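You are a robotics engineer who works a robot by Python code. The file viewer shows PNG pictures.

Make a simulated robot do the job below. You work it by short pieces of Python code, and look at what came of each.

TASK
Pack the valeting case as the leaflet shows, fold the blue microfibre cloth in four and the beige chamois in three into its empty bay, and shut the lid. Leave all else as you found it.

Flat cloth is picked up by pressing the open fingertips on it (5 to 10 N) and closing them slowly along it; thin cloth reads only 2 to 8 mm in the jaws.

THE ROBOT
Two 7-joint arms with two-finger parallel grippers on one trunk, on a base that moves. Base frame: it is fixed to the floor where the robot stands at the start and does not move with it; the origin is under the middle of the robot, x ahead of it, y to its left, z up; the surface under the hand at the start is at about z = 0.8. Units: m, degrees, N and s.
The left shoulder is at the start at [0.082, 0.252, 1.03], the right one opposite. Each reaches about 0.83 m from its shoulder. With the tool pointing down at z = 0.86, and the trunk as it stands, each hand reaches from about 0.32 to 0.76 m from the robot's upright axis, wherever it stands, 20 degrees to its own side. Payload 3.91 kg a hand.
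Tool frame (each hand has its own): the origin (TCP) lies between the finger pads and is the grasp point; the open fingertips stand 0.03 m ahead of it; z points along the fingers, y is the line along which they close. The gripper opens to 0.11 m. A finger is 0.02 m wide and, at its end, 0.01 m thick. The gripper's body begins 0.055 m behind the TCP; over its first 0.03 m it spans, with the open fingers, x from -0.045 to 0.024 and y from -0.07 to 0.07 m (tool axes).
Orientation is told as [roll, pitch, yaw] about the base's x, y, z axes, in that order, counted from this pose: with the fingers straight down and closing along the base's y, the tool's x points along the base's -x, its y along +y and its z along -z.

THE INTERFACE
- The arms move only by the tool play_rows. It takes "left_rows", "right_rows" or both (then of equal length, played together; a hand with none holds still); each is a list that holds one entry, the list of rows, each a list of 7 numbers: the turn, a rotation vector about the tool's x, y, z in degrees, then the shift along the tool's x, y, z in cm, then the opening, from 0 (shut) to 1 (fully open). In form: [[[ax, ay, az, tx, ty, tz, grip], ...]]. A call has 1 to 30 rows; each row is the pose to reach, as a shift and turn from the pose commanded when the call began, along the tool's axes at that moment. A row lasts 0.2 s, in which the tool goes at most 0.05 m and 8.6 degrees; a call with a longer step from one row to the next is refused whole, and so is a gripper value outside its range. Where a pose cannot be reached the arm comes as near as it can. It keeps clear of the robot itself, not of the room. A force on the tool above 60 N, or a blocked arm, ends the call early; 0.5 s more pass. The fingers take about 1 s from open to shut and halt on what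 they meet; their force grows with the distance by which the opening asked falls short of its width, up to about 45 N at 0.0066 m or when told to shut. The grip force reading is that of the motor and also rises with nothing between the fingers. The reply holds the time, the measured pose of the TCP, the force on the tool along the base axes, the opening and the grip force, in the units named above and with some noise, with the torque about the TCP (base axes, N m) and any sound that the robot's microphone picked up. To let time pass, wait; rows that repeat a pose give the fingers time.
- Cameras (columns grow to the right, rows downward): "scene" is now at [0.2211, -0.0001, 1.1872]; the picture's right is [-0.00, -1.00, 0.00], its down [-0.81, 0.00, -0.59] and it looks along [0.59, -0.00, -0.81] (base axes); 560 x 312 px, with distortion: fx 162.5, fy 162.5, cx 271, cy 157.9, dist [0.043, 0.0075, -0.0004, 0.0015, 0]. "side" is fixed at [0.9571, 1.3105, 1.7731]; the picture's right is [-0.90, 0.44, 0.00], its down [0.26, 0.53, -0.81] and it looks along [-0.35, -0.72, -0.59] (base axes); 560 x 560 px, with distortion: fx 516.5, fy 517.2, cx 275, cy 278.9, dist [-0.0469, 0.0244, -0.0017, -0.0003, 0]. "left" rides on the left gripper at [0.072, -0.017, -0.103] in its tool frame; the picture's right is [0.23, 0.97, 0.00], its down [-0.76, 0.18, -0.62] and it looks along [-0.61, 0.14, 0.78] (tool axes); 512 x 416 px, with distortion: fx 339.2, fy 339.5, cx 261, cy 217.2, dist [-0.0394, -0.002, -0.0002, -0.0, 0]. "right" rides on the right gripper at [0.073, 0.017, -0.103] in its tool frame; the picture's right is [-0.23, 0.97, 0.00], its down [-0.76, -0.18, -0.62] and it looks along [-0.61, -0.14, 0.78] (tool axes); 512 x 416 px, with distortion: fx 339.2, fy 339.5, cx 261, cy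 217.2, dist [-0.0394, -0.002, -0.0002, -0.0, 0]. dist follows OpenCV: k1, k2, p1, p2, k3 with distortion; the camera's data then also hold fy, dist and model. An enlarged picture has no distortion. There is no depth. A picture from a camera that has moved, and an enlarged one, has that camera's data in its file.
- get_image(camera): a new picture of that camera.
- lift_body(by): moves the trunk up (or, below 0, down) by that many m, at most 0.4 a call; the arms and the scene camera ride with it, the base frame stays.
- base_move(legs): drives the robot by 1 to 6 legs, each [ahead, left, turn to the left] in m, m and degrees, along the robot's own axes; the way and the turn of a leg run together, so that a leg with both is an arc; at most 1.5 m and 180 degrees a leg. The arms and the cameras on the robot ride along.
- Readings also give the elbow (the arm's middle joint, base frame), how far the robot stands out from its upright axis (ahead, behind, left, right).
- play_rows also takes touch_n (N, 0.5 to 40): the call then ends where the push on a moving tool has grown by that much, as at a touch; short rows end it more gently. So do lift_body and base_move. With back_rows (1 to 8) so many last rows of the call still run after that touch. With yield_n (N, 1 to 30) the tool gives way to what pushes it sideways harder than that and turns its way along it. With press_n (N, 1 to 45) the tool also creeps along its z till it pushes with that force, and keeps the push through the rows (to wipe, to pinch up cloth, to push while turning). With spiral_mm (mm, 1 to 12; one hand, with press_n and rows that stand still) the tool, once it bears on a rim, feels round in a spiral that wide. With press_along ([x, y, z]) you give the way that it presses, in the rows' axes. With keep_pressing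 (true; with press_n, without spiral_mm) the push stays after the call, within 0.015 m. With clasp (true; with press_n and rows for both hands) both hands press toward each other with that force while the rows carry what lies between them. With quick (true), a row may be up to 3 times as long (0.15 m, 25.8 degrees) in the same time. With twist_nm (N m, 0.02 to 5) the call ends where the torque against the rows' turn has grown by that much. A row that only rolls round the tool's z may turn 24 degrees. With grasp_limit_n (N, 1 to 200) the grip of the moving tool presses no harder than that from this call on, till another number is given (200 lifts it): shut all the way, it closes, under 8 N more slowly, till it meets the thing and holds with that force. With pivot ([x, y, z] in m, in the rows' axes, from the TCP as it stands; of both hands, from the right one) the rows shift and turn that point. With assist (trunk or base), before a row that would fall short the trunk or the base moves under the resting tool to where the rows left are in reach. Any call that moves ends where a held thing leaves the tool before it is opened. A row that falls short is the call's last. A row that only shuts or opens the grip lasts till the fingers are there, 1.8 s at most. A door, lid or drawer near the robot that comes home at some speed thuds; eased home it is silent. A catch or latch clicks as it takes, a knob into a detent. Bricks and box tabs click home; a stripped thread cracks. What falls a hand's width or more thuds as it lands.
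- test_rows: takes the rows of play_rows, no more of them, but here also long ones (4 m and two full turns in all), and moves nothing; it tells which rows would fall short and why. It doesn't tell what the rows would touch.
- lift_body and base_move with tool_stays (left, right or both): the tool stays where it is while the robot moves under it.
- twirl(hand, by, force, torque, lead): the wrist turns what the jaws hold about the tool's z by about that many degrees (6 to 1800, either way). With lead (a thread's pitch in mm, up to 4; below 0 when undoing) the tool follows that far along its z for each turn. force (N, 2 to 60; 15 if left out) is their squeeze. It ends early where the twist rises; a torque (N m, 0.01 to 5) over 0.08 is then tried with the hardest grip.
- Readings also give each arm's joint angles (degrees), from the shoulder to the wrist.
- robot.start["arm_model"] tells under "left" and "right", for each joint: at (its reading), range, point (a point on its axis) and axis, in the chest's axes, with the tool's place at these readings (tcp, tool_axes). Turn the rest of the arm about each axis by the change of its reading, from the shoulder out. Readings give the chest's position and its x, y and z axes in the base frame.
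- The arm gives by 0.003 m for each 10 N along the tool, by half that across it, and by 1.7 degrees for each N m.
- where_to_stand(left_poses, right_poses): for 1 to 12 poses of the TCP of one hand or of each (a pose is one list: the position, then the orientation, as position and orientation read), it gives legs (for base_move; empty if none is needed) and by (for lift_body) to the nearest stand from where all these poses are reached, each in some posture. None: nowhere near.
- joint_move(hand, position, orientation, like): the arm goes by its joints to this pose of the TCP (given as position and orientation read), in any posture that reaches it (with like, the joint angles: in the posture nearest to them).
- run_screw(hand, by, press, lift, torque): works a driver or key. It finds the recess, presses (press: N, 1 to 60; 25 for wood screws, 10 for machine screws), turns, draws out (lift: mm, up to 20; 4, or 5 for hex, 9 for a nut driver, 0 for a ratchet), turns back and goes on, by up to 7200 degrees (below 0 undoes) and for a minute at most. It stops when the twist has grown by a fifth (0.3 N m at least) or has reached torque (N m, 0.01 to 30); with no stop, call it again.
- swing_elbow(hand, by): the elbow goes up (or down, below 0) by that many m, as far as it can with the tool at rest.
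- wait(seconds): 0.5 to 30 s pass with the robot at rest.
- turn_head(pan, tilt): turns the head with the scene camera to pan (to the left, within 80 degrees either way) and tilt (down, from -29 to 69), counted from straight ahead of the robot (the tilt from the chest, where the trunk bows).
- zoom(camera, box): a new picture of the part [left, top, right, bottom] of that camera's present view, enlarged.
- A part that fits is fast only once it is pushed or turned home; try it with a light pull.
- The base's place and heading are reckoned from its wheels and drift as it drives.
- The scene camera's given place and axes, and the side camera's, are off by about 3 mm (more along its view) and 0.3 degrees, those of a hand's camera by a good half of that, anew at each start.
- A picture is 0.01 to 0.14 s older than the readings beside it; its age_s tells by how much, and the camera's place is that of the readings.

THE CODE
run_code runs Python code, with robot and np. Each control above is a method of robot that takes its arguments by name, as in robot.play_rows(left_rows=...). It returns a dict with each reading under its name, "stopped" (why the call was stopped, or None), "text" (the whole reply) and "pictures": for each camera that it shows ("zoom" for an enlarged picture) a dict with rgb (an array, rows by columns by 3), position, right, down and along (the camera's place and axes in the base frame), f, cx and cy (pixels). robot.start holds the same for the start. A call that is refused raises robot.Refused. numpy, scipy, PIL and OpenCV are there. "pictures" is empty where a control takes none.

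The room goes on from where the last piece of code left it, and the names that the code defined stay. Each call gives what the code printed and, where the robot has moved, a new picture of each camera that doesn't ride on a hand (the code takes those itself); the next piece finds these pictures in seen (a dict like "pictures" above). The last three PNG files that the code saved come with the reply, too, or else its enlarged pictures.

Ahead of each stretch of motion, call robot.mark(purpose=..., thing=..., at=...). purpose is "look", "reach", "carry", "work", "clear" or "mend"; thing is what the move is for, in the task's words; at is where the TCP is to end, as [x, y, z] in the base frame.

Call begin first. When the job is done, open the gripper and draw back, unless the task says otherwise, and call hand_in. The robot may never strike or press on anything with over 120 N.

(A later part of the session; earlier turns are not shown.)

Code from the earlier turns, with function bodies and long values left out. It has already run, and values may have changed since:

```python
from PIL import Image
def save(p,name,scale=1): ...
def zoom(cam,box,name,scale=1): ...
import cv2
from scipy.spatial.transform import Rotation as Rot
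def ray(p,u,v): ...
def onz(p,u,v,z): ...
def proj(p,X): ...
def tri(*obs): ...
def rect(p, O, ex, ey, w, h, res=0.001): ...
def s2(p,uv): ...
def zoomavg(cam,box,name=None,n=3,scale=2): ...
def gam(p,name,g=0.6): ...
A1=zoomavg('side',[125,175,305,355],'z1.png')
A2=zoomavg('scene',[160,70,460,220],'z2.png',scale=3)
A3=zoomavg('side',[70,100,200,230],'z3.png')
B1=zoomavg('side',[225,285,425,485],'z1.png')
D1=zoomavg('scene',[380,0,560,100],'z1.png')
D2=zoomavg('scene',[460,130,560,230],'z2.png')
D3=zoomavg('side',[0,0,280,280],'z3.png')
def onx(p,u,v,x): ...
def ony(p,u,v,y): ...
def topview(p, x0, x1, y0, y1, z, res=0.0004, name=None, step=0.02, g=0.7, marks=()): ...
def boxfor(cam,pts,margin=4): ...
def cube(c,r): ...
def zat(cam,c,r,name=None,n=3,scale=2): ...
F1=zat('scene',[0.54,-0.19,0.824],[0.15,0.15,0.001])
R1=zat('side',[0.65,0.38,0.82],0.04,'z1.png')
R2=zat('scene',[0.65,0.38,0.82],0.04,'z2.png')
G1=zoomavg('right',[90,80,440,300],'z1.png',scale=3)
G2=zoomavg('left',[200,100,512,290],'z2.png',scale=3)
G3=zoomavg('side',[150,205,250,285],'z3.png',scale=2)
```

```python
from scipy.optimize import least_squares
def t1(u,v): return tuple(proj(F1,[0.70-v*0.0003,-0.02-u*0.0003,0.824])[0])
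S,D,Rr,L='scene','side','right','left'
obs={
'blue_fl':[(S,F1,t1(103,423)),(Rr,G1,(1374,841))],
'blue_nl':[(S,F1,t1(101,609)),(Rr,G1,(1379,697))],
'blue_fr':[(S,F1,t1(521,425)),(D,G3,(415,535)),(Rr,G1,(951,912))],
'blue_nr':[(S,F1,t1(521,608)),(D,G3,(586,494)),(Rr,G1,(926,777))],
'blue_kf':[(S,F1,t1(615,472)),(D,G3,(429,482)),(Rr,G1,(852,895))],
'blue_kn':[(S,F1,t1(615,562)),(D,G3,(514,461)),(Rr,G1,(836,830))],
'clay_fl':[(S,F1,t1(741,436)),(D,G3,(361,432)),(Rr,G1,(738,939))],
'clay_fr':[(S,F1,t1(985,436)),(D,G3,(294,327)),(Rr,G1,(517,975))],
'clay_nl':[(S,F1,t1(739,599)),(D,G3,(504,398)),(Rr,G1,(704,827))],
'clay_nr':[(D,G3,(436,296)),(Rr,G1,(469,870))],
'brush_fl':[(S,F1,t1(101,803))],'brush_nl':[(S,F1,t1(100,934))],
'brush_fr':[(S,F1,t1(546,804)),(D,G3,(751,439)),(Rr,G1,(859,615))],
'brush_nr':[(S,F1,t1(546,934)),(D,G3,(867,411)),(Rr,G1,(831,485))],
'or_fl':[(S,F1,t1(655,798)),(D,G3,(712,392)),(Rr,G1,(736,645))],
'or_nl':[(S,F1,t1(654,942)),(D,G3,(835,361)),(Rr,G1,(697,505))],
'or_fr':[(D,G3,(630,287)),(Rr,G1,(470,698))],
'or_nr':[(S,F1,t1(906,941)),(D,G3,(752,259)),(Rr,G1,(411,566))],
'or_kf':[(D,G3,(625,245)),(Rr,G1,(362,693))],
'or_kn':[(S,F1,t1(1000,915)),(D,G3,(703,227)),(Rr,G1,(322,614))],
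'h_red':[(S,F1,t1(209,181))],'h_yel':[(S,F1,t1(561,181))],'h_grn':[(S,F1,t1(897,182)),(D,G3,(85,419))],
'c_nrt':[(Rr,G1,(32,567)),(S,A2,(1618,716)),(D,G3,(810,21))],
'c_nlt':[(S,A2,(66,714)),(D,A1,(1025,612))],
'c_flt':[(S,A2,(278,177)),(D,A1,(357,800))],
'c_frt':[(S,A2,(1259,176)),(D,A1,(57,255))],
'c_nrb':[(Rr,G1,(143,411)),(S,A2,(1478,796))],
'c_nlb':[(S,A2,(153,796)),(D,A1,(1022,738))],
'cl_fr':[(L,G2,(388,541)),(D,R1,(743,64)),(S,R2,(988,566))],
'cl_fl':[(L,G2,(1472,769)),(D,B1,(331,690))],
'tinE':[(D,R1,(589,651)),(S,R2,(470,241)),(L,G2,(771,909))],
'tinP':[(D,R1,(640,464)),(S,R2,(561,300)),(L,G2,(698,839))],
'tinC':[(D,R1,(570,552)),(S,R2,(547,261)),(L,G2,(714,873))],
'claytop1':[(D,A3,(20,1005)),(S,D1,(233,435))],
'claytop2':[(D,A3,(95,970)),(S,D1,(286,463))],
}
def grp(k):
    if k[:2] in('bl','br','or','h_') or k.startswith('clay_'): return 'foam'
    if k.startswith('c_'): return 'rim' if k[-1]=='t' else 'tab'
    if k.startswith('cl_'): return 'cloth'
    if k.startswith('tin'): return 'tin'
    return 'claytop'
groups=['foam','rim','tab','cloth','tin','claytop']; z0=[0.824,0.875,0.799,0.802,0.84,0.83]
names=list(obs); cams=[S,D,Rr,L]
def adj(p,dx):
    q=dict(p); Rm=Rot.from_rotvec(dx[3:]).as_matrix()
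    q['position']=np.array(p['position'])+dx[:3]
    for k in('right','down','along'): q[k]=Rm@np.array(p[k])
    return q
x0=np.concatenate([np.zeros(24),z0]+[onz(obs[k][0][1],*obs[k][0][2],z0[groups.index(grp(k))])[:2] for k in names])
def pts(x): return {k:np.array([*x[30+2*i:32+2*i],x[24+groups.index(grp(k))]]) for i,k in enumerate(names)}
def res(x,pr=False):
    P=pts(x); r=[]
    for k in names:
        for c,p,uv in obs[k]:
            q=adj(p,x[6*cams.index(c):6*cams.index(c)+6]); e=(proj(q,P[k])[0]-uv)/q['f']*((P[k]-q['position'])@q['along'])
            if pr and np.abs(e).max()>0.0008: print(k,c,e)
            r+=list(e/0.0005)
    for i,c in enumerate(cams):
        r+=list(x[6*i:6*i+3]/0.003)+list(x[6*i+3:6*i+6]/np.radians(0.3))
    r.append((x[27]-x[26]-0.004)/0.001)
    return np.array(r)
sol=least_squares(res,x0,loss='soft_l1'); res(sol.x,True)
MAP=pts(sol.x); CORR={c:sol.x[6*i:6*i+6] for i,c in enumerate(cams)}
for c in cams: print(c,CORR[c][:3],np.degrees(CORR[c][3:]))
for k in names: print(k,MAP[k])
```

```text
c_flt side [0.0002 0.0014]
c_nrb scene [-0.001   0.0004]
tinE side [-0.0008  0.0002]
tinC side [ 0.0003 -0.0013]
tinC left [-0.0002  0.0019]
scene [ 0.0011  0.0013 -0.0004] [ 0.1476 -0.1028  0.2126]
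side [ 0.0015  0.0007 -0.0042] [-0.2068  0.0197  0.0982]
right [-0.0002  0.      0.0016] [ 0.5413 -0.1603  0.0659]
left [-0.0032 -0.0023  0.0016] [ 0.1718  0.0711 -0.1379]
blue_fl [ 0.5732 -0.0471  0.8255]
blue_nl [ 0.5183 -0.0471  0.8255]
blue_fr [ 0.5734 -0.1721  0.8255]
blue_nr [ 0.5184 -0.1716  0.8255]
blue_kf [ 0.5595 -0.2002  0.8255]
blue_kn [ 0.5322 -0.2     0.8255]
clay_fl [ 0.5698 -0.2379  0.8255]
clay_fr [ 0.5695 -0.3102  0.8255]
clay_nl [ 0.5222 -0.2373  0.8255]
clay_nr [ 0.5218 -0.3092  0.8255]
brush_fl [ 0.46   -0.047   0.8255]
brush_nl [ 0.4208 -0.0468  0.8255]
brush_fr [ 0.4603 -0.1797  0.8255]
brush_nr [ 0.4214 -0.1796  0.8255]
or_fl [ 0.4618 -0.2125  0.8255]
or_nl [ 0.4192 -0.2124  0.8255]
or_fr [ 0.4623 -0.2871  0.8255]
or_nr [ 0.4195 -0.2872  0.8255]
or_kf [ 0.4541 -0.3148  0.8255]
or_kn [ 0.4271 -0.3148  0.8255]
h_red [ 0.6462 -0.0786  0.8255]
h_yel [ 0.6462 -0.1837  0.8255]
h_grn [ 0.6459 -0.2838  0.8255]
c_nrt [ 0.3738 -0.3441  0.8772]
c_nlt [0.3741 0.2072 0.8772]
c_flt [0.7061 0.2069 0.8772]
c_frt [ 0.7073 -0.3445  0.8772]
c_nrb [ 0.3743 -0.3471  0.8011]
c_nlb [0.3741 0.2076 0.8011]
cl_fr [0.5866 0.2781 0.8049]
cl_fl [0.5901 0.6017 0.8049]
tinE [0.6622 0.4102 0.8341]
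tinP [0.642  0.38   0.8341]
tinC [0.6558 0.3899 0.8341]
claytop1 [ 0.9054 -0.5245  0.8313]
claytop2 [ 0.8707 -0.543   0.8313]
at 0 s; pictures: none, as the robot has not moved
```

```python
from scipy.spatial.transform import Slerp
R0=np.diag([-1.,1,-1])
def o2R(o): return Rot.from_euler('xyz',o,degrees=True).as_matrix()@R0
def R2o(R): return Rot.from_matrix(R@R0).as_euler('xyz',degrees=True)
def Rz(a): return Rot.from_euler('z',a,degrees=True).as_matrix()
def Ry(a): return Rot.from_euler('y',a,degrees=True).as_matrix()
def Rx(a): return Rot.from_euler('x',a,degrees=True).as_matrix()
def lean(az,tilt,spin=0):
    # fingers point down, swung by tilt toward azimuth az; spin about the tool axis (as yaw)
    return Rz(az)@Ry(-tilt)@Rz(spin)@R0
STATE=dict(robot.start); CMD={}; GRIP={'left':1.0,'right':1.0}
def meas(h): return np.array(STATE[h+'_position'],float), o2R(STATE[h+'_orientation'])
for h in('left','right'): CMD[h]=meas(h)
def upd(r,resync=()):
    for k,v in r.items():
        if k not in('pictures',): STATE[k]=v
    for h in resync: CMD[h]=meas(h)
def brief(r,hs=('left','right')):
    print('t',r.get('time_s'),'stopped:',r.get('stopped'))
    for h in hs:
        print(h,np.array(r[h+'_position']),np.array(r[h+'_orientation']),'F',r[h+'_force'],'T',r[h+'_ft_torque'],'w',r[h+'_gripper_width'],'gf',r[h+'_finger_force'],'\n    elbow',r[h+'_elbow'],r[h+'_joint angles'])
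    known=('left_','right_','time_s','trunk','robot x','stands','chest','head pan')
    ex=[l for l in r['text'].split('\n') if not l.startswith(known)]
    if ex: print('  |',' / '.join(ex))
def path(h,wps,step=0.04,ang=7.5,smooth=0.03,ease=True,n=None,start=None):
    # wps: list of (p,R,grip); None keeps the last. Returns list of poses, corners rounded
    p,R=start if start is not None else CMD[h]; g=GRIP[h]; K=[(np.array(p),R,g)]
    for w in wps:
        w=list(w)+[None]*(3-len(w))
        p=np.array(w[0],float) if w[0] is not None else p; R=w[1] if w[1] is not None else R; g=w[2] if w[2] is not None else g
        K.append((p,R,g))
    c=[0]
    for a,b in zip(K,K[1:]):
        c.append(c[-1]+max(np.linalg.norm(b[0]-a[0])/step,np.degrees(Rot.from_matrix(a[1].T@b[1]).magnitude())/ang,1e-3))
    c=np.array(c); P=np.array([k[0] for k in K]); G=[k[2] for k in K]
    sl=Slerp(c,Rot.from_matrix([k[1] for k in K]))
    if n is None: n=int(np.ceil(c[-1]))+(1 if ease and c[-1]>2 else 0)
    n=max(n,1)
    v=np.ones(n)
    if ease and n>3: v[0]=0.6; v[-1]=0.45
    ss=np.cumsum(v)/v.sum()*c[-1]; out=[]
    for s in ss:
        w=min(smooth/step,s,c[-1]-s); q=np.clip(s+np.linspace(-w,w,9),0,c[-1])
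        pp=np.array([np.interp(q,c,P[:,i]).mean() for i in range(3)])
        out.append((pp,sl(q).mean().as_matrix(),float(np.interp(s,c,G))))
    return out
def torows(h,poses):
    p0,Rc=CMD[h]
    return [[*map(float,np.degrees(Rot.from_matrix(Rc.T@R).as_rotvec())),*map(float,Rc.T@(p-p0)*100),float(np.clip(g,0,1))] for p,R,g in poses]
def play(left=None,right=None,quiet=False,**kw):
    d={k:v for k,v in(('left',left),('right',right)) if v is not None}
    n=max(len(v) for v in d.values())
    for k in d: d[k]=list(d[k])+[d[k][-1]]*(n-len(d[k]))
    for i in range(0,n,30):
        r=robot.play_rows(**{k+'_rows':[torows(k,v[i:i+30])] for k,v in d.items()},**kw); upd(r)
        for k,v in d.items():
            e=v[i:i+30][-1]; m=meas(k)
            far=np.linalg.norm(m[0]-e[0])>0.006 or np.degrees(Rot.from_matrix(m[1].T@e[1]).magnitude())>3
            if r['stopped'] or far or 'press_n' in kw or 'yield_n' in kw: CMD[k]=m
            else: CMD[k]=(e[0],e[1])
            if far: print('!!',k,'off target by',m[0]-e[0])
            if not r['stopped']: GRIP[k]=e[2]
        if r['stopped']: break
    if not quiet: brief(r,list(d))
    return r
def test(left=None,right=None):
    d={k:v for k,v in(('left',left),('right',right)) if v is not None}
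    n=max(len(v) for v in d.values())
    for k in d:
        d[k]=list(d[k])+[d[k][-1]]*(n-len(d[k]))
        if n>30: d[k]=[d[k][i] for i in np.round(np.linspace(0,n-1,30)).astype(int)]
    r=robot.test_rows(**{k+'_rows':[torows(k,v)] for k,v in d.items()}); print(n,'rows:',r['text']); return r
AM=robot.start['arm_model']
def chest(s=None):
    s=s or STATE; return np.array(s['chest position'],float), np.array(s['chest axes'],float).T
def fk(h,q,ch=None):
    m=AM[h]; T=np.eye(4); P=[]
    for i in range(7):
        a=np.array(m['axis'][i]); a=a/np.linalg.norm(a); p=np.array(m['point'][i])
        P.append(T[:3,:3]@p+T[:3,3])
        Rm=Rot.from_rotvec(a*np.radians(q[i]-m['at'][i])).as_matrix(); E=np.eye(4); E[:3,:3]=Rm; E[:3,3]=p-Rm@p; T=T@E
    tcp=T[:3,:3]@np.array(m['tcp'])+T[:3,3]; R=T[:3,:3]@np.array(m['tool_axes']).T
    c,C=ch or chest()
    return c+C@tcp, C@R, np.array(P)@C.T+c
for h in('left','right'):
    p,R,P=fk(h,STATE[h+'_joint angles']); print(p,R2o(R)); print(P)
print('tin dia',(793-351)/R1['f']*((MAP['tinC']-R1['position'])@R1['along']))
Rg=lean(10,20)
r=test(left=path('left',[([0.60,0.38,0.95],Rg,0.8),([0.646,0.388,0.85],)]))
print(r.keys())
r=test(left=path('left',[([0.60,0.38,0.95],Rg,0.8),([0.646,0.388,0.85],),([0.6,0.35,0.96],),([0.61,-0.05,0.96],lean(-40,20)),([0.638,-0.072,0.86],)]))
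```

```text
[0.449  0.2251 1.06  ] [-0.1396 -0.3864  0.2284]
[[0.0822 0.1821 1.0303]
 [0.0822 0.2521 1.0303]
 [0.139  0.3256 1.0668]
 [0.2909 0.4768 1.163 ]
 [0.356  0.4066 1.2002]
 [0.4477 0.2256 1.25  ]
 [0.4481 0.2255 1.195 ]]
[ 0.3214 -0.1775  1.038 ] [-0.3545  0.2074 -0.0508]
[[ 0.0822 -0.1819  1.0303]
 [ 0.0822 -0.2519  1.0303]
 [ 0.1424 -0.3248  1.0623]
 [ 0.2987 -0.4749  1.153 ]
 [ 0.3225 -0.3816  1.189 ]
 [ 0.3221 -0.1763  1.228 ]
 [ 0.3219 -0.1767  1.1729]]
tin dia 0.06028382360036449
10 rows: every row is in reach
dict_keys(['stopped', 'text', 'every row is in reach', 'pictures'])
26 rows: every row is in reach
at 0 s; pictures: scene, side
```

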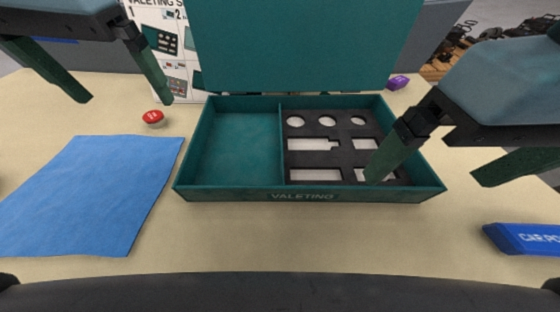

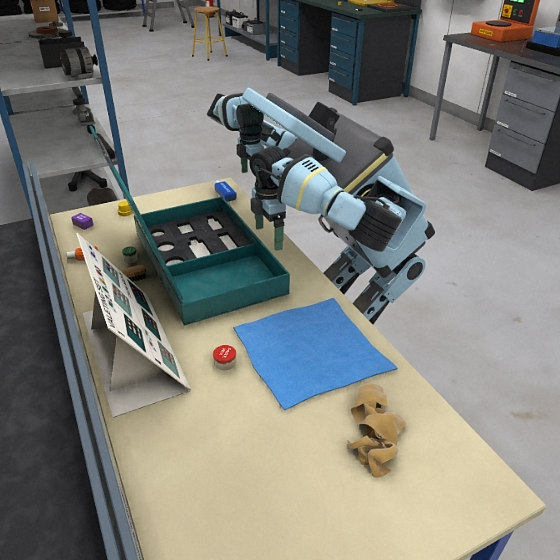

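```python
def tcp(tip,R,back=0.0): return np.array(tip,float)-(0.03+back)*R[:,2]
def u2(az): return np.array([np.cos(np.radians(az)),np.sin(np.radians(az)),0])
Rg=lean(10,20)
tipg=np.array([0.6558,0.3899,0.819])+0.003*u2(10)+np.array([0.003,0.002,-0.0016])
robot.mark(purpose='reach',thing='red paste wax tin',at=list(tcp(tipg,Rg)))
r=play(left=path('left',[(tcp(tipg,Rg,0.11),Rg,0.8),(tcp(tipg,Rg,0.05),)]))
H1=zoomavg('left',[60,40,460,330],'z1.png',scale=2)
H2=zat('side',[0.65,0.38,0.87],0.07,'z2.png')
```

```text
t 2.3 stopped: None
left [0.635  0.3874 0.8928] [  0.  -19.9   9.8] F [0.1, -0.4, 0.3] T [0.06, 0.03, 0.02] w 0.0881 gf 0.1 
    elbow [0.2919, 0.508, 1.072] [137.4, 55.1, -102.3, 86.8, 84.3, -74.1, 42.6]
  | left joints allow a turn about the tool's z of: [210.0, -130.0]
at 2 s; pictures: scene, side, z1.png, z2.png
```

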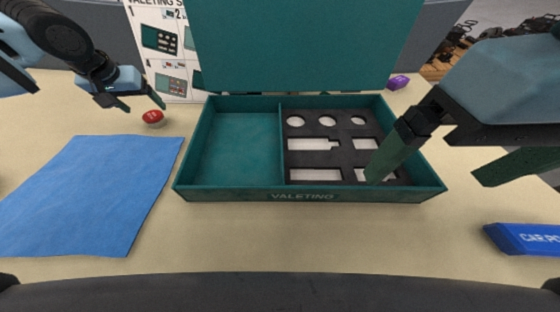

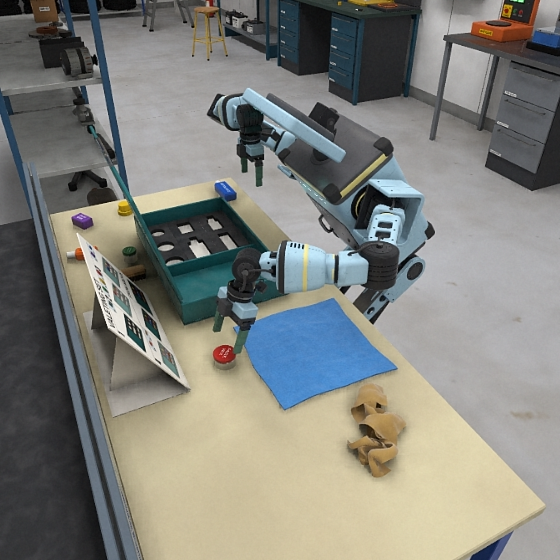

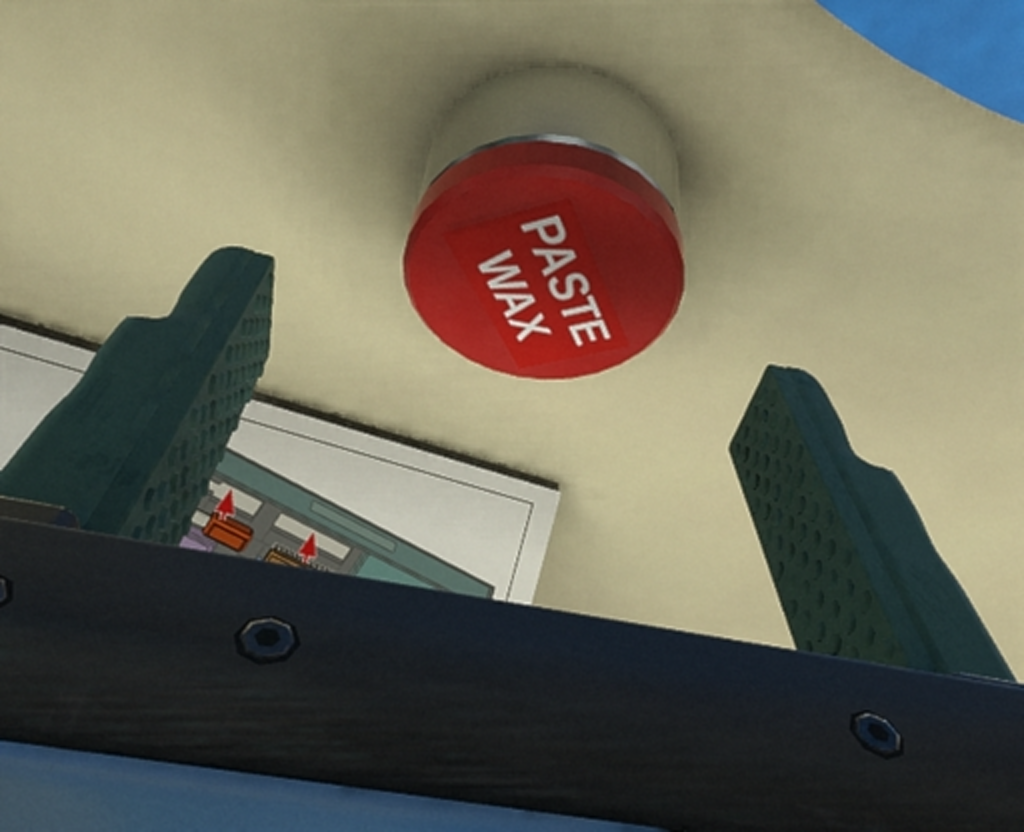

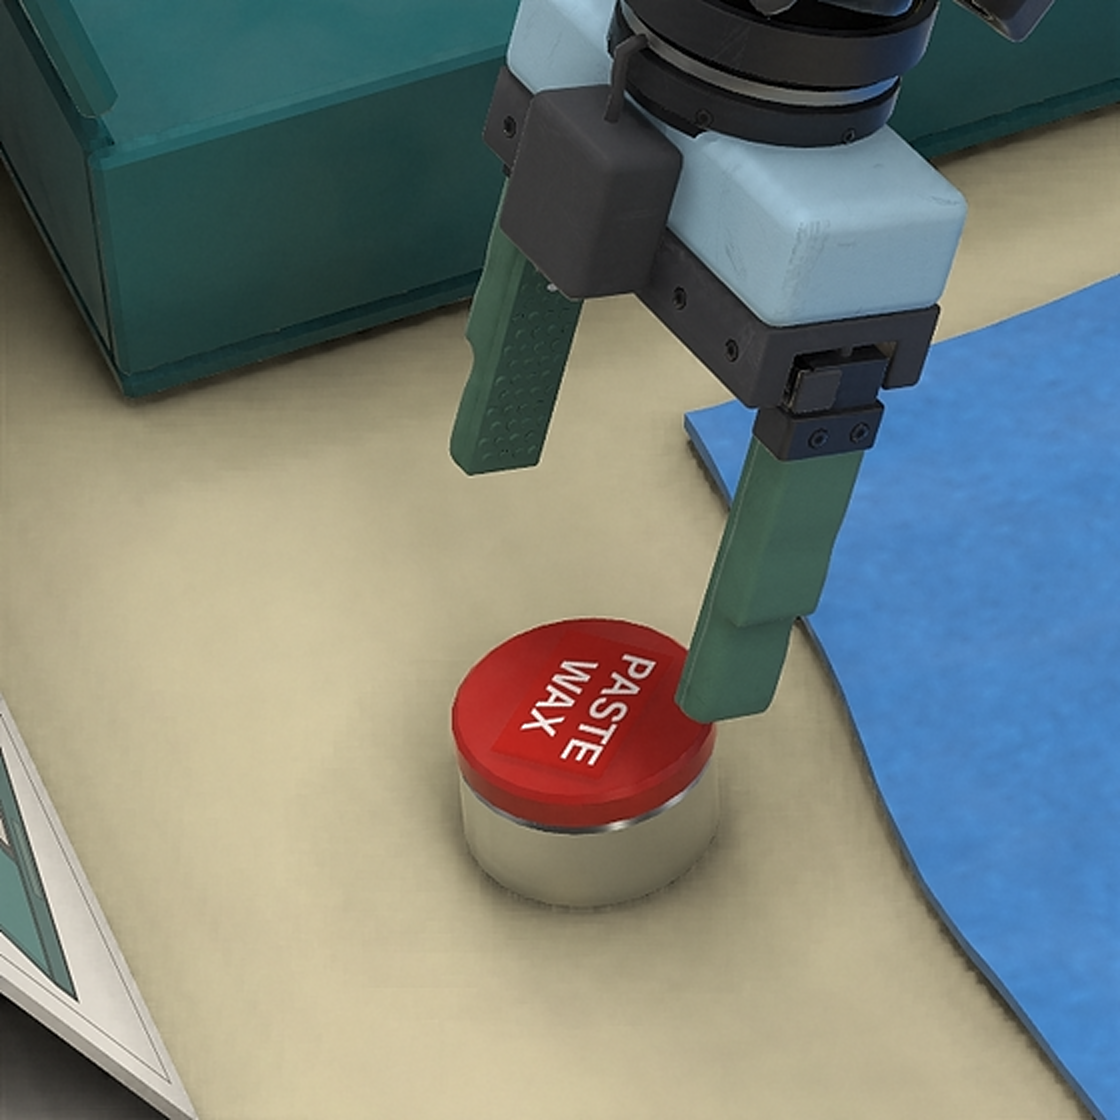

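```python
def tipcorners(h):
    p,R=meas(h); w=STATE[h+'_gripper_width']
    return np.array([p+R@np.array([a*0.01,b*w/2,0.03]) for b in(-1,1) for a in(-1,1)])
print(proj(H1,tipcorners('left')))
H2c=adj(H2,CORR['side']); print(proj(H2c,tipcorners('left')))
print('E',tri((H1,609,337),(G2,771,909)),'P',tri((H1,521,226),(G2,698,839)))
print('E',tri((H1,609,337),(H2c,595,766)),'P',tri((H1,521,226),(H2c,627,654)))
for z in(0.832,0.834,0.836): print(z,onz(H1,609,337,z),onz(H1,521,226,z),np.linalg.norm(onz(H1,609,337,z)-onz(H1,521,226,z)))
print(MAP['tinE'],MAP['tinP'],np.linalg.norm(MAP['tinE']-MAP['tinP']))
def circ(c,r,n=48): return np.array([np.array(c)+r*u2(a) for a in np.linspace(0,360,n,endpoint=False)])
def overlay(p,curves,name,g=0.75):
    im=np.ascontiguousarray((255*(np.clip(p['rgb'],0,255)/255.)**g).astype(np.uint8))
    cols=[(0,255,0),(255,0,255),(0,255,255),(255,255,0),(255,128,0)]
    for i,c in enumerate(curves):
        uv=proj(p,c); cv2.polylines(im,[np.round(uv*16).astype(np.int32)],True,cols[i%5],1,cv2.LINE_AA,4)
    Image.fromarray(im).save(name)
topview(H1,0.61,0.71,0.34,0.44,0.8325,0.000125,'t1.png',step=0.01)
```

```text
[[268.2019 363.1735]
 [274.1956 257.5085]
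 [734.6348 454.9374]
 [777.8792 365.3865]]
[[482.8786 483.6326]
 [555.4663 473.4445]
 [687.9025 703.8392]
 [761.6916 690.9987]]
E (array([0.6843, 0.4254, 0.8105]), [0.0005, 0.0005]) P (array([0.6555, 0.3889, 0.8185]), [0.0009, 0.0009])
E (array([0.6611, 0.4128, 0.8354]), [0.0011, 0.0011]) P (array([0.6414, 0.3836, 0.8362]), [0.0014, 0.0014])
0.832 [0.6632 0.4149 0.832 ] [0.6434 0.3854 0.832 ] 0.03558084492308964
0.834 [0.6613 0.414  0.834 ] [0.6418 0.3849 0.834 ] 0.03504296366952822
0.836 [0.6594 0.413  0.836 ] [0.6401 0.3844 0.836 ] 0.03450508241596674
[0.6622 0.4102 0.8341] [0.642  0.38   0.8341] 0.03630387195807179
at 2 s; pictures: t1.png
```

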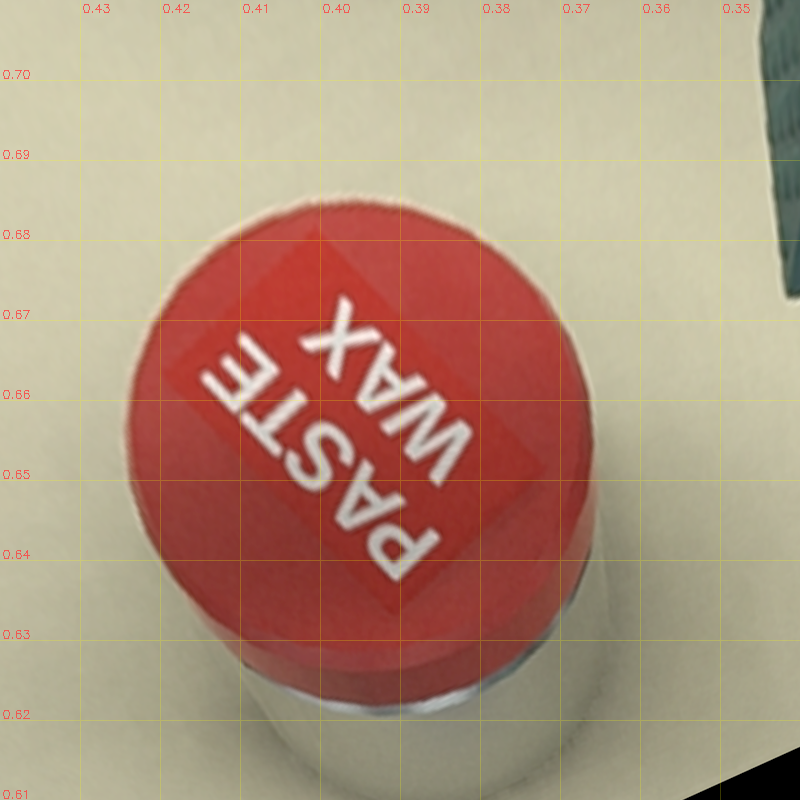

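```python
def shiftcam(p,d): 
    q=dict(p); q['position']=np.array(p['position'])+d; return q
tc=tipcorners('left')
def f(d):
    r=[]
    q=shiftcam(H1,d)
    for k,uv in(('tinE',(609,337)),('tinP',(521,226))): r+=list((proj(q,MAP[k])[0]-uv)*0.00022)
    r+=list((proj(H2c,tc[:2]+d).mean(0)-np.array([(470+538)/2,(475+466)/2]))*0.00023)
    return np.array(r)
s=least_squares(f,np.zeros(3)); print(s.x,s.fun)
dL=s.x
c=onz(H1,*proj(H1,[0.6557,0.395,0.8325])[0],0.8335-dL[2]); print(c)
```

```text
[ 0.0015 -0.0043 -0.0007] [ 0.0007  0.0004 -0.0001 -0.0006  0.0006  0.0002]
[0.6542 0.3944 0.8342]
at 2 s; pictures: none, as the robot has not moved
```

```python
tipg=np.array([0.655,0.3946,0.8195])+0.003*u2(10)
robot.mark(purpose='reach',thing='red paste wax tin',at=list(tcp(tipg,Rg)))
pp=path('left',[(tcp(tipg,Rg),Rg,0.72)],step=0.02)
r=play(left=pp+[(pp[-1][0],Rg,0.0)],grasp_limit_n=25)
H3=zoomavg('left',[60,90,460,380],'z1.png',scale=2)
H4=zat('side',[0.65,0.39,0.84],0.05,'z2.png')
```

```text
t 4.9 stopped: None
left [0.6479 0.3929 0.8475] [  0.1 -19.8  10.2] F [-0.1, -0.6, -0.1] T [0.08, -0.03, 0.03] w 0.0579 gf 22.2 
    elbow [0.302, 0.503, 1.0532] [132.0, 53.7, -102.5, 83.3, 82.1, -69.4, 42.1]
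  | left joints allow a turn about the tool's z of: [210.0, -130.0]
at 5 s; pictures: scene, side, z1.png, z2.png
```

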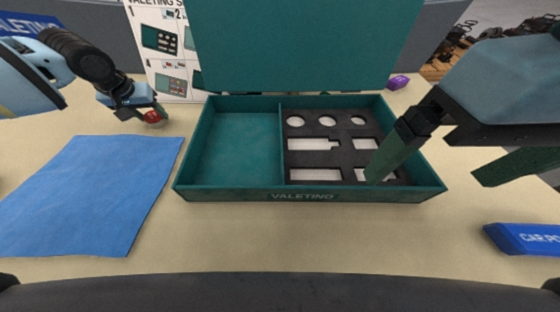

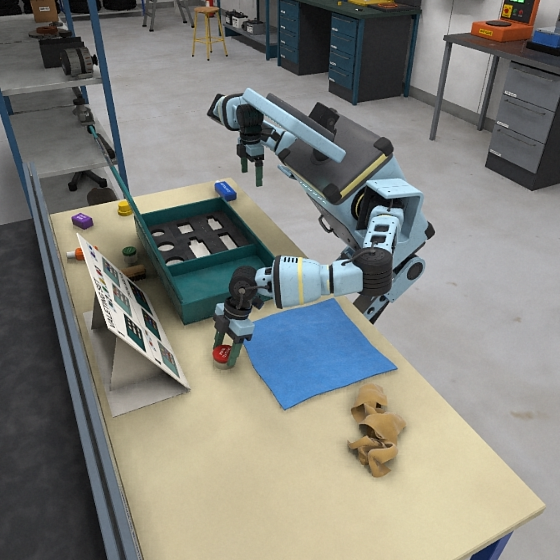

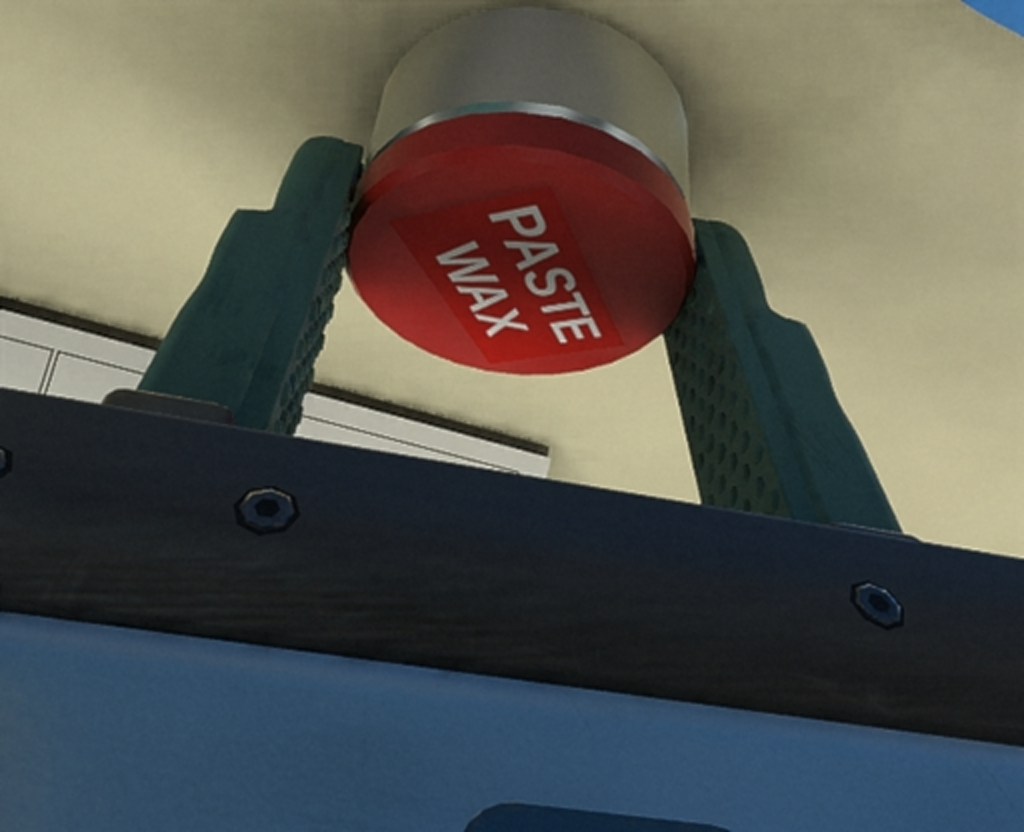

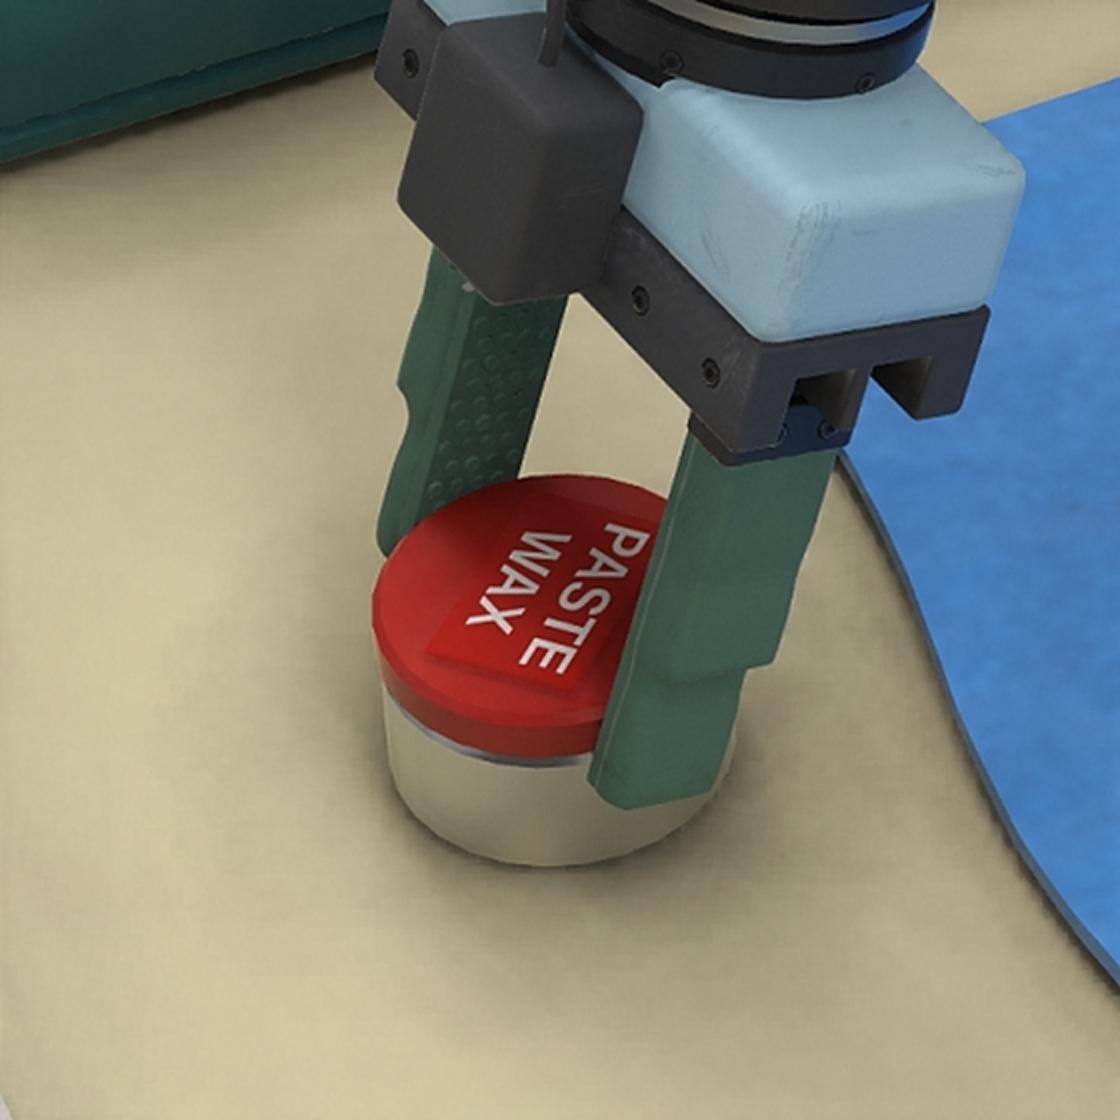

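```python
pT,RT=meas('left')
overlay(H3,[circ([0.655,0.3946,0.8335],0.0292),circ([0.655,0.3946,0.8012],0.029)],'o1.png')
objL=RT.T@(np.array([0.655,0.3946,0.8012])-pT)   # tin's bottom centre in the tool
Rp=Rz(-50)@Rg
def at(objpos,R,off): return np.array(objpos,float)-R@off
hov=at([0.645,-0.076,0.843],Rp,objL)
robot.mark(purpose='carry',thing='red paste wax tin',at=list(at([0.646,-0.0786,0.8115],Rp,objL)))
pp=path('left',[(at([0.635,0.385,0.87],Rg,objL),),(at([0.60,0.30,0.92],Rz(-10)@Rg,objL),Rz(-10)@Rg),(at([0.61,-0.03,0.915],Rp,objL),Rp),(at([0.636,-0.072,0.885],Rp,objL),),(hov,)])
test(left=pp)
r=play(left=pp)
H5=zoomavg('left',[60,20,460,330],'z1.png',scale=2)
H6=zat('scene',[0.646,-0.078,0.84],0.05,'z2.png')
```

```text
17 rows: every row is in reach
t 8.8 stopped: None
left [ 0.6395 -0.0711  0.8893] [  0.1 -20.2 -40. ] F [0.3, 0.5, -1.2] T [-0.06, 0.04, -0.02] w 0.0578 gf 22.0 
    elbow [0.4131, 0.224, 1.07] [131.3, 0.3, -95.5, 61.4, 91.4, -69.9, 22.1]
  | left joints allow a turn about the tool's z of: [190.0, -150.0]
at 9 s; pictures: scene, side, o1.png, z1.png, z2.png
```

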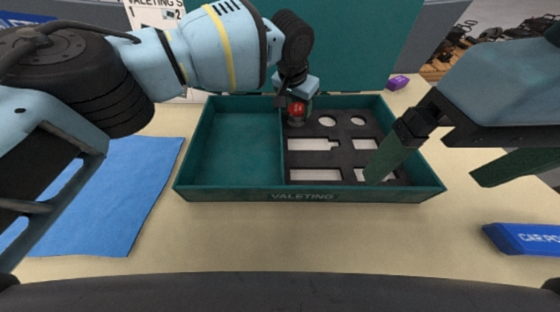

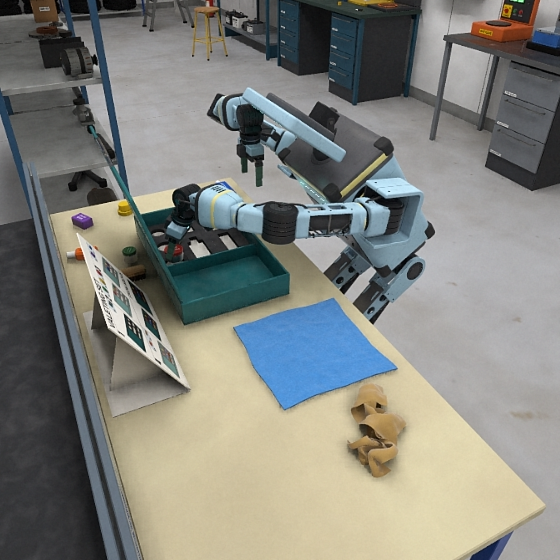

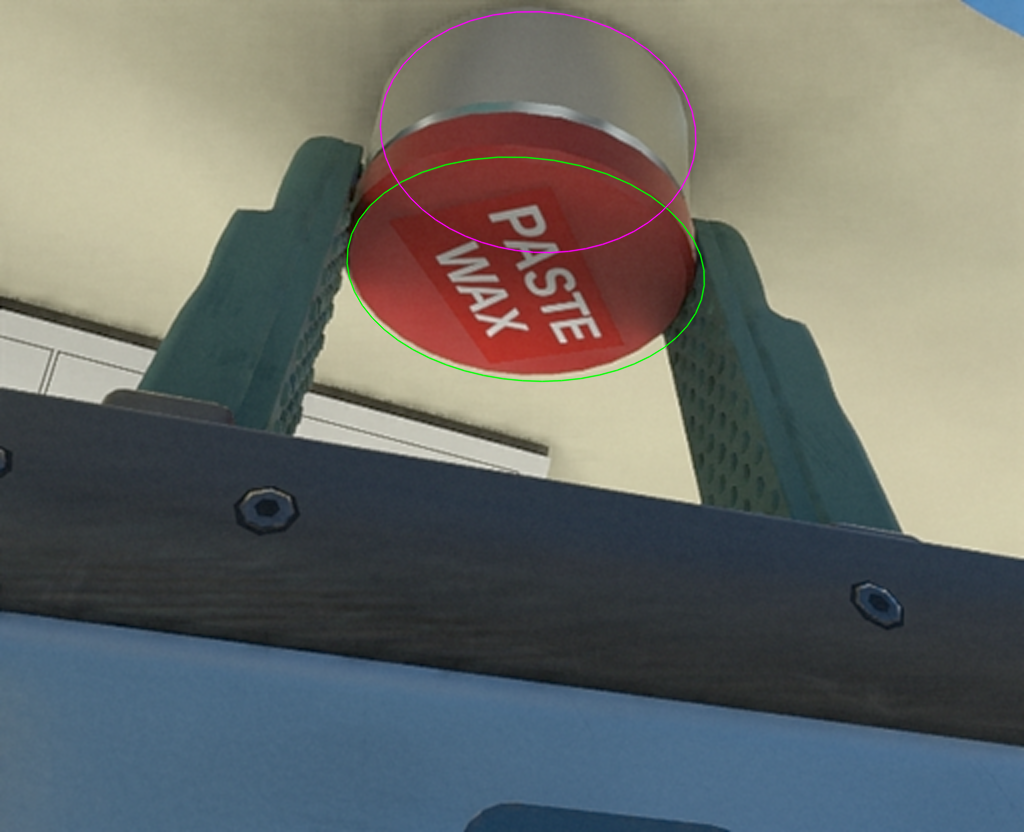

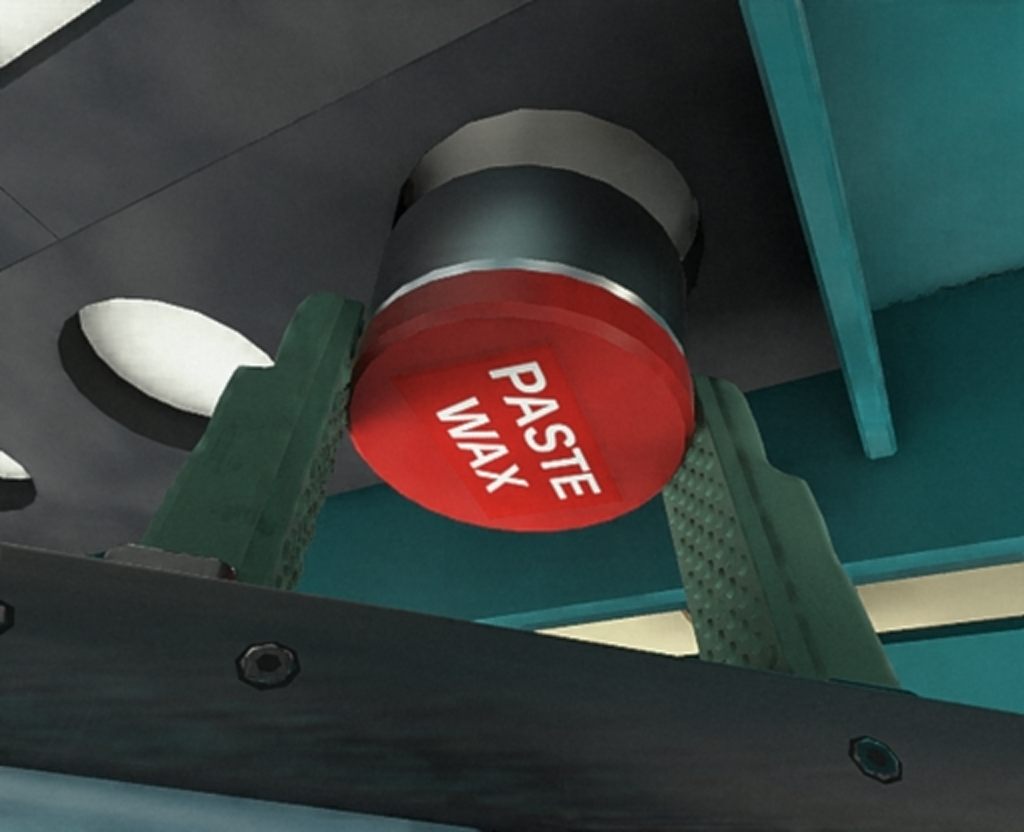

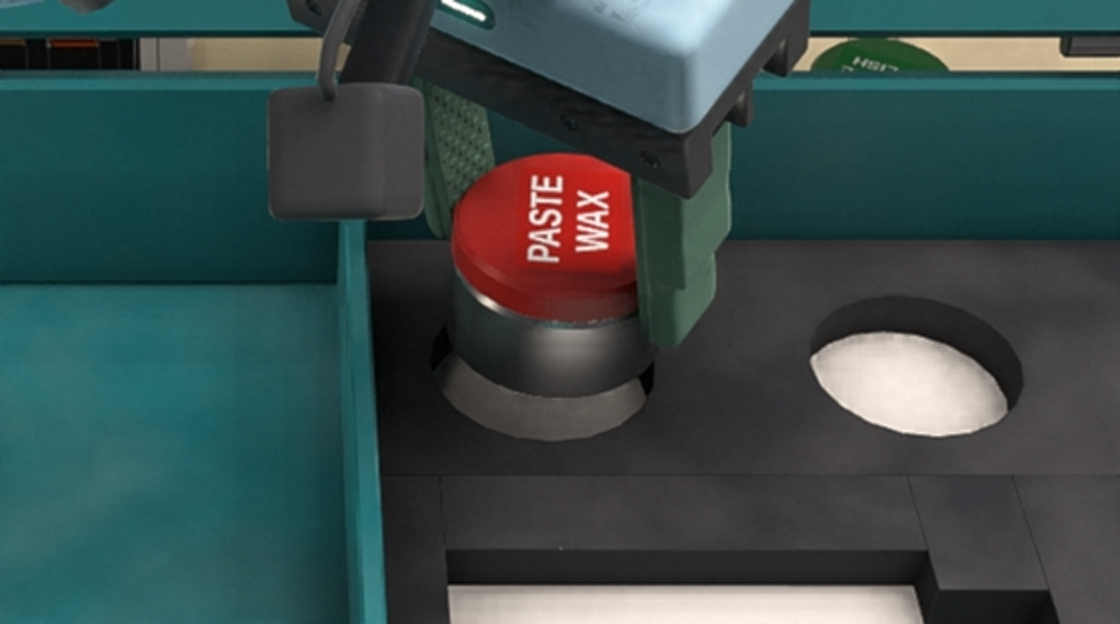

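```python
def cres(p,ptsl,c,r): 
    return [np.linalg.norm((onz(p,u,v,c[2])-c)[:2])-r for u,v in ptsl]
def fitcirc(views,c0,r,fixz=False,fixr=True):
    def f(x):
        c=np.array([x[0],x[1],c0[2] if fixz else x[2]]); rr=r if fixr else x[3]
        return np.concatenate([cres(p,l,c,rr) for p,l in views]+[[1e-4*(x[2]-c0[2]),1e-4*(x[3]-r)]])
    s=least_squares(f,[*c0,r]); return s.x, float(np.abs(s.fun).max())
rim5=[(402,190),(425,157),(470,123),(525,108),(578,112),(630,131),(672,165),(697,205),(702,245)]
tin5=[(391,232),(410,205),(440,184),(480,169),(530,165),(580,173),(625,194),(660,226),(680,260)]
rim6=[(431,365),(440,395),(470,420),(510,436),(555,440),(600,432),(635,412),(653,385)]
tin6=[(455,345),(475,371),(510,390),(555,397),(600,392),(635,376)]
H6c=adj(H6,CORR['scene'])
pT,RT=meas('left'); ob=pT+RT@objL; print('model bottom',ob)
print('hand rim',fitcirc([(H5,rim5)],[0.646,-0.078,0.8255],0.0313),fitcirc([(H5,rim5)],[0.646,-0.078,0.8255],0.0313,True,False))
print('hand tin',fitcirc([(H5,tin5)],ob,0.029),fitcirc([(H5,tin5)],ob,0.029,True,False))
print('scene rim',fitcirc([(H6c,rim6)],[0.646,-0.078,0.8255],0.0313,True,False))
print('scene tin',fitcirc([(H6c,tin6)],ob,0.029,True))
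H7=adj(zat('side',[0.646,-0.078,0.85],0.045,'z3.png'),CORR['side'])
overlay(H7,[circ(ob+[0,0,0.0323],0.0292),circ(MAP['h_red'],0.0313)],'o1.png')
```

```text
model bottom [ 0.6456 -0.0757  0.8431]
hand rim (array([ 0.6522, -0.0777,  0.8214,  0.0313]), 0.0002694745758192729) (array([ 0.6491, -0.076 ,  0.8255,  0.0304]), 0.00026023182849052584)
hand tin (array([ 0.6486, -0.0783,  0.8381,  0.029 ]), 0.00014643310731056458) (array([ 0.6446, -0.0759,  0.8431,  0.0278]), 0.00014271729725192847)
scene rim (array([ 0.6461, -0.0785,  0.8255,  0.0315]), 0.000495839903571639)
scene tin (array([ 0.6412, -0.0793,  0.8431,  0.029 ]), 0.0006399289299223905)
at 9 s; pictures: z3.png, o1.png
```

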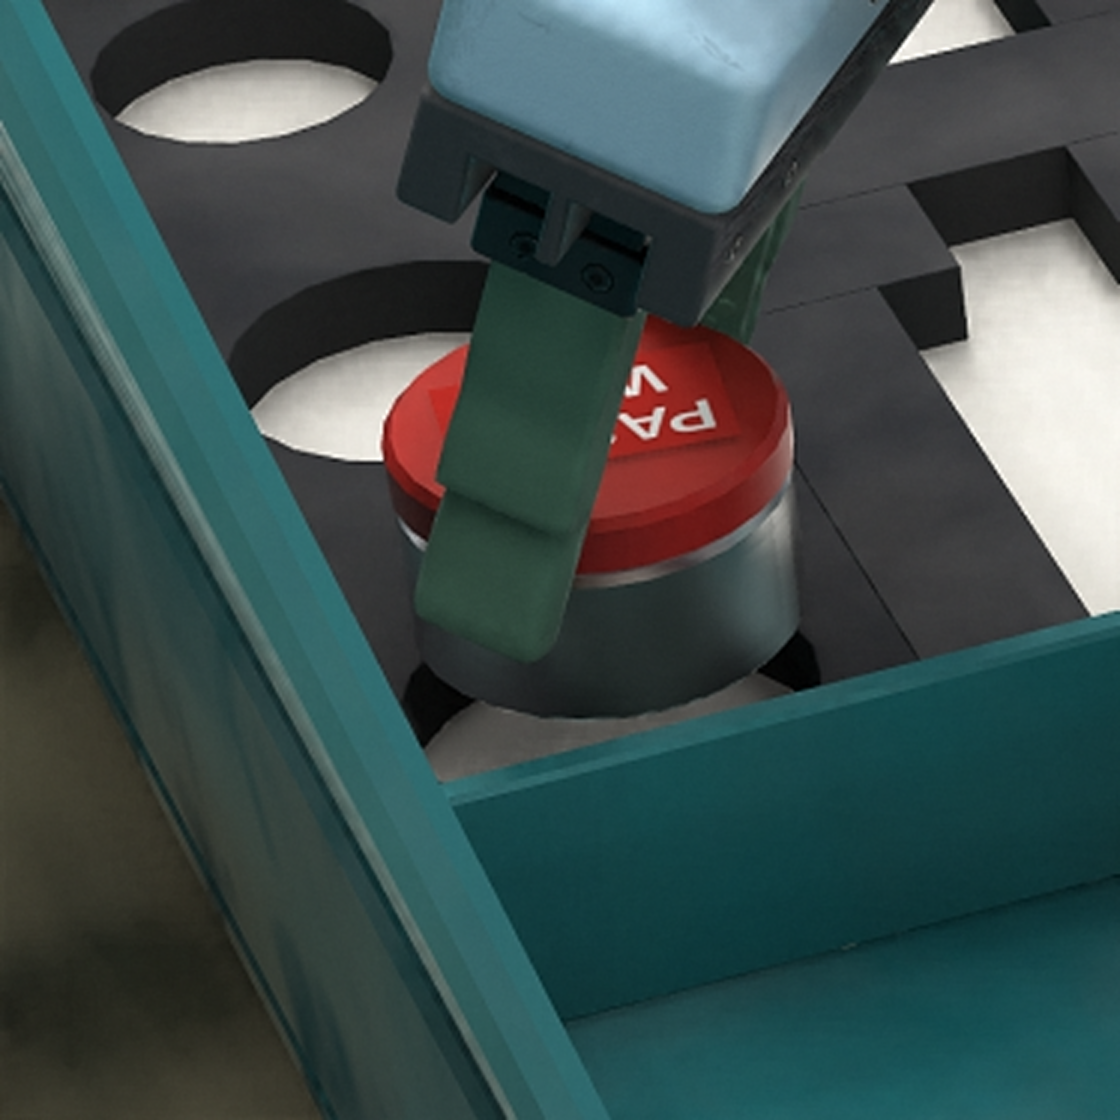

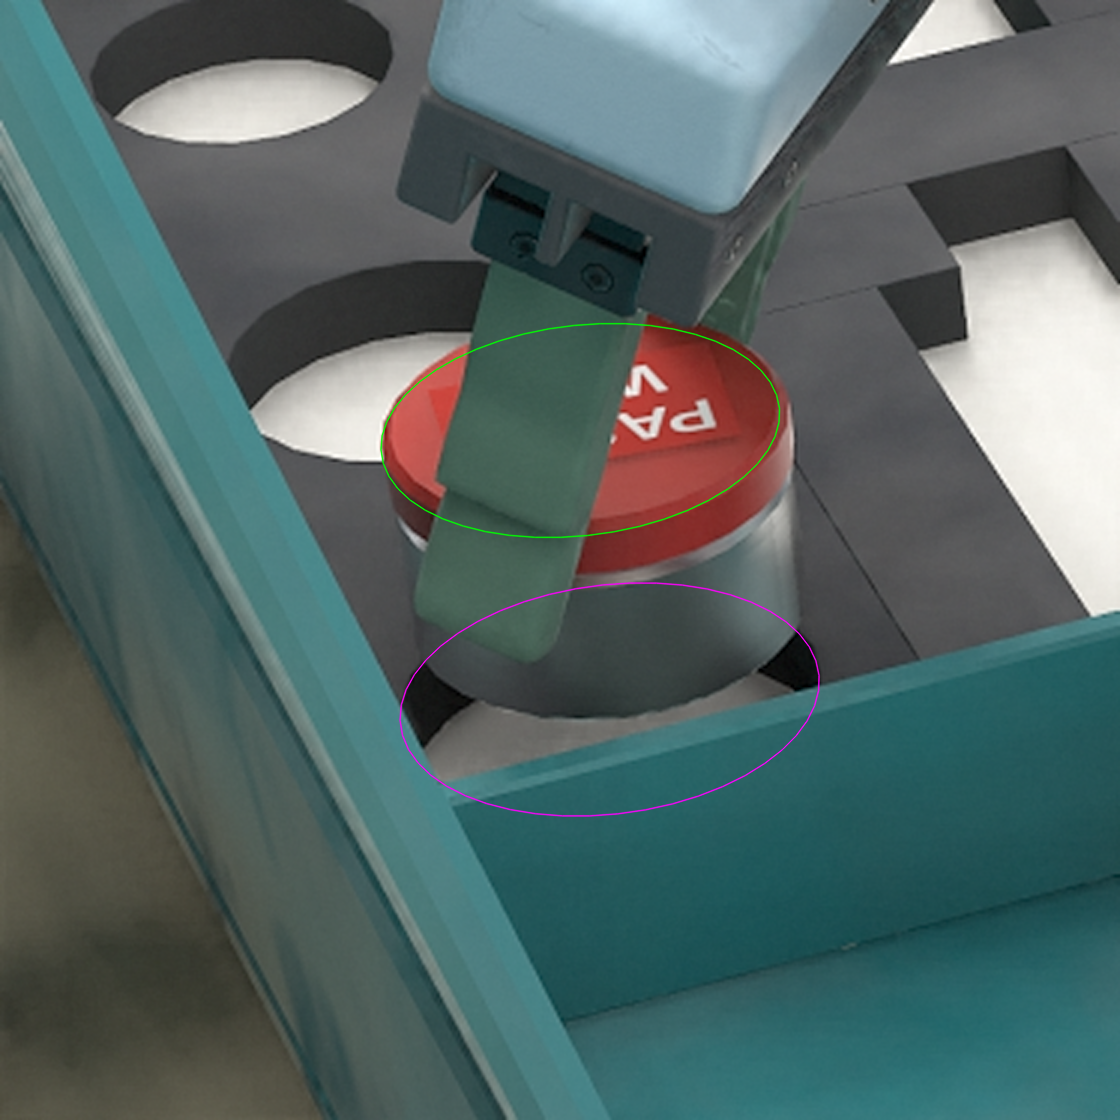

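```python
tin7=[(416,657),(440,683),(470,699),(520,714),(580,717),(640,712),(700,699),(755,672),(790,640),(799,620)]
print(fitcirc([(H6c,tin6),(H7,tin7)],ob,0.029,False,False))
print(fitcirc([(H6c,tin6),(H7,tin7)],ob,0.029,False,True))
```

```text
(array([ 0.6444, -0.0796,  0.8404,  0.0293]), 0.0009729229147364821)
(array([ 0.6444, -0.0796,  0.8401,  0.029 ]), 0.0007984212380794907)
at 9 s; pictures: none, as the robot has not moved
```

```python
p0=CMD['left'][0]; d=np.array([0.0025,0.0008,0])
r=play(left=path('left',[(p0+d+[0,0,-0.008],),(p0+d+[0,0,-0.034],)],step=0.005,smooth=0,ease=False),touch_n=5)
print(meas('left')[0]-p0)
H6=zat('scene',[0.646,-0.078,0.83],0.05,'z2.png')
```

```text
!! left off target by [0.0005 0.0003 0.0065]
t 10.8 stopped: stopped in row 7 (left hand): the force on the tool changed by as much as was asked; the commanded pose now lies on the row's line, as far along as the tool got
left [ 0.6421 -0.0704  0.8618] [  0.1 -20.2 -40. ] F [0.1, 0.5, -0.2] T [-0.09, -0.05, -0.01] w 0.0578 gf 22.0 
    elbow [0.4138, 0.224, 1.0541] [128.5, 0.3, -96.2, 61.1, 89.3, -68.0, 22.1]
  | left joints allow a turn about the tool's z of: [190.0, -150.0] / stopped in row 7 (left hand): the force on the tool changed by as much as was asked; the commanded pose now lies on the row's line, as far along as the tool got
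[ 0.003   0.0011 -0.0275]
at 11 s; pictures: scene, side, z2.png
```

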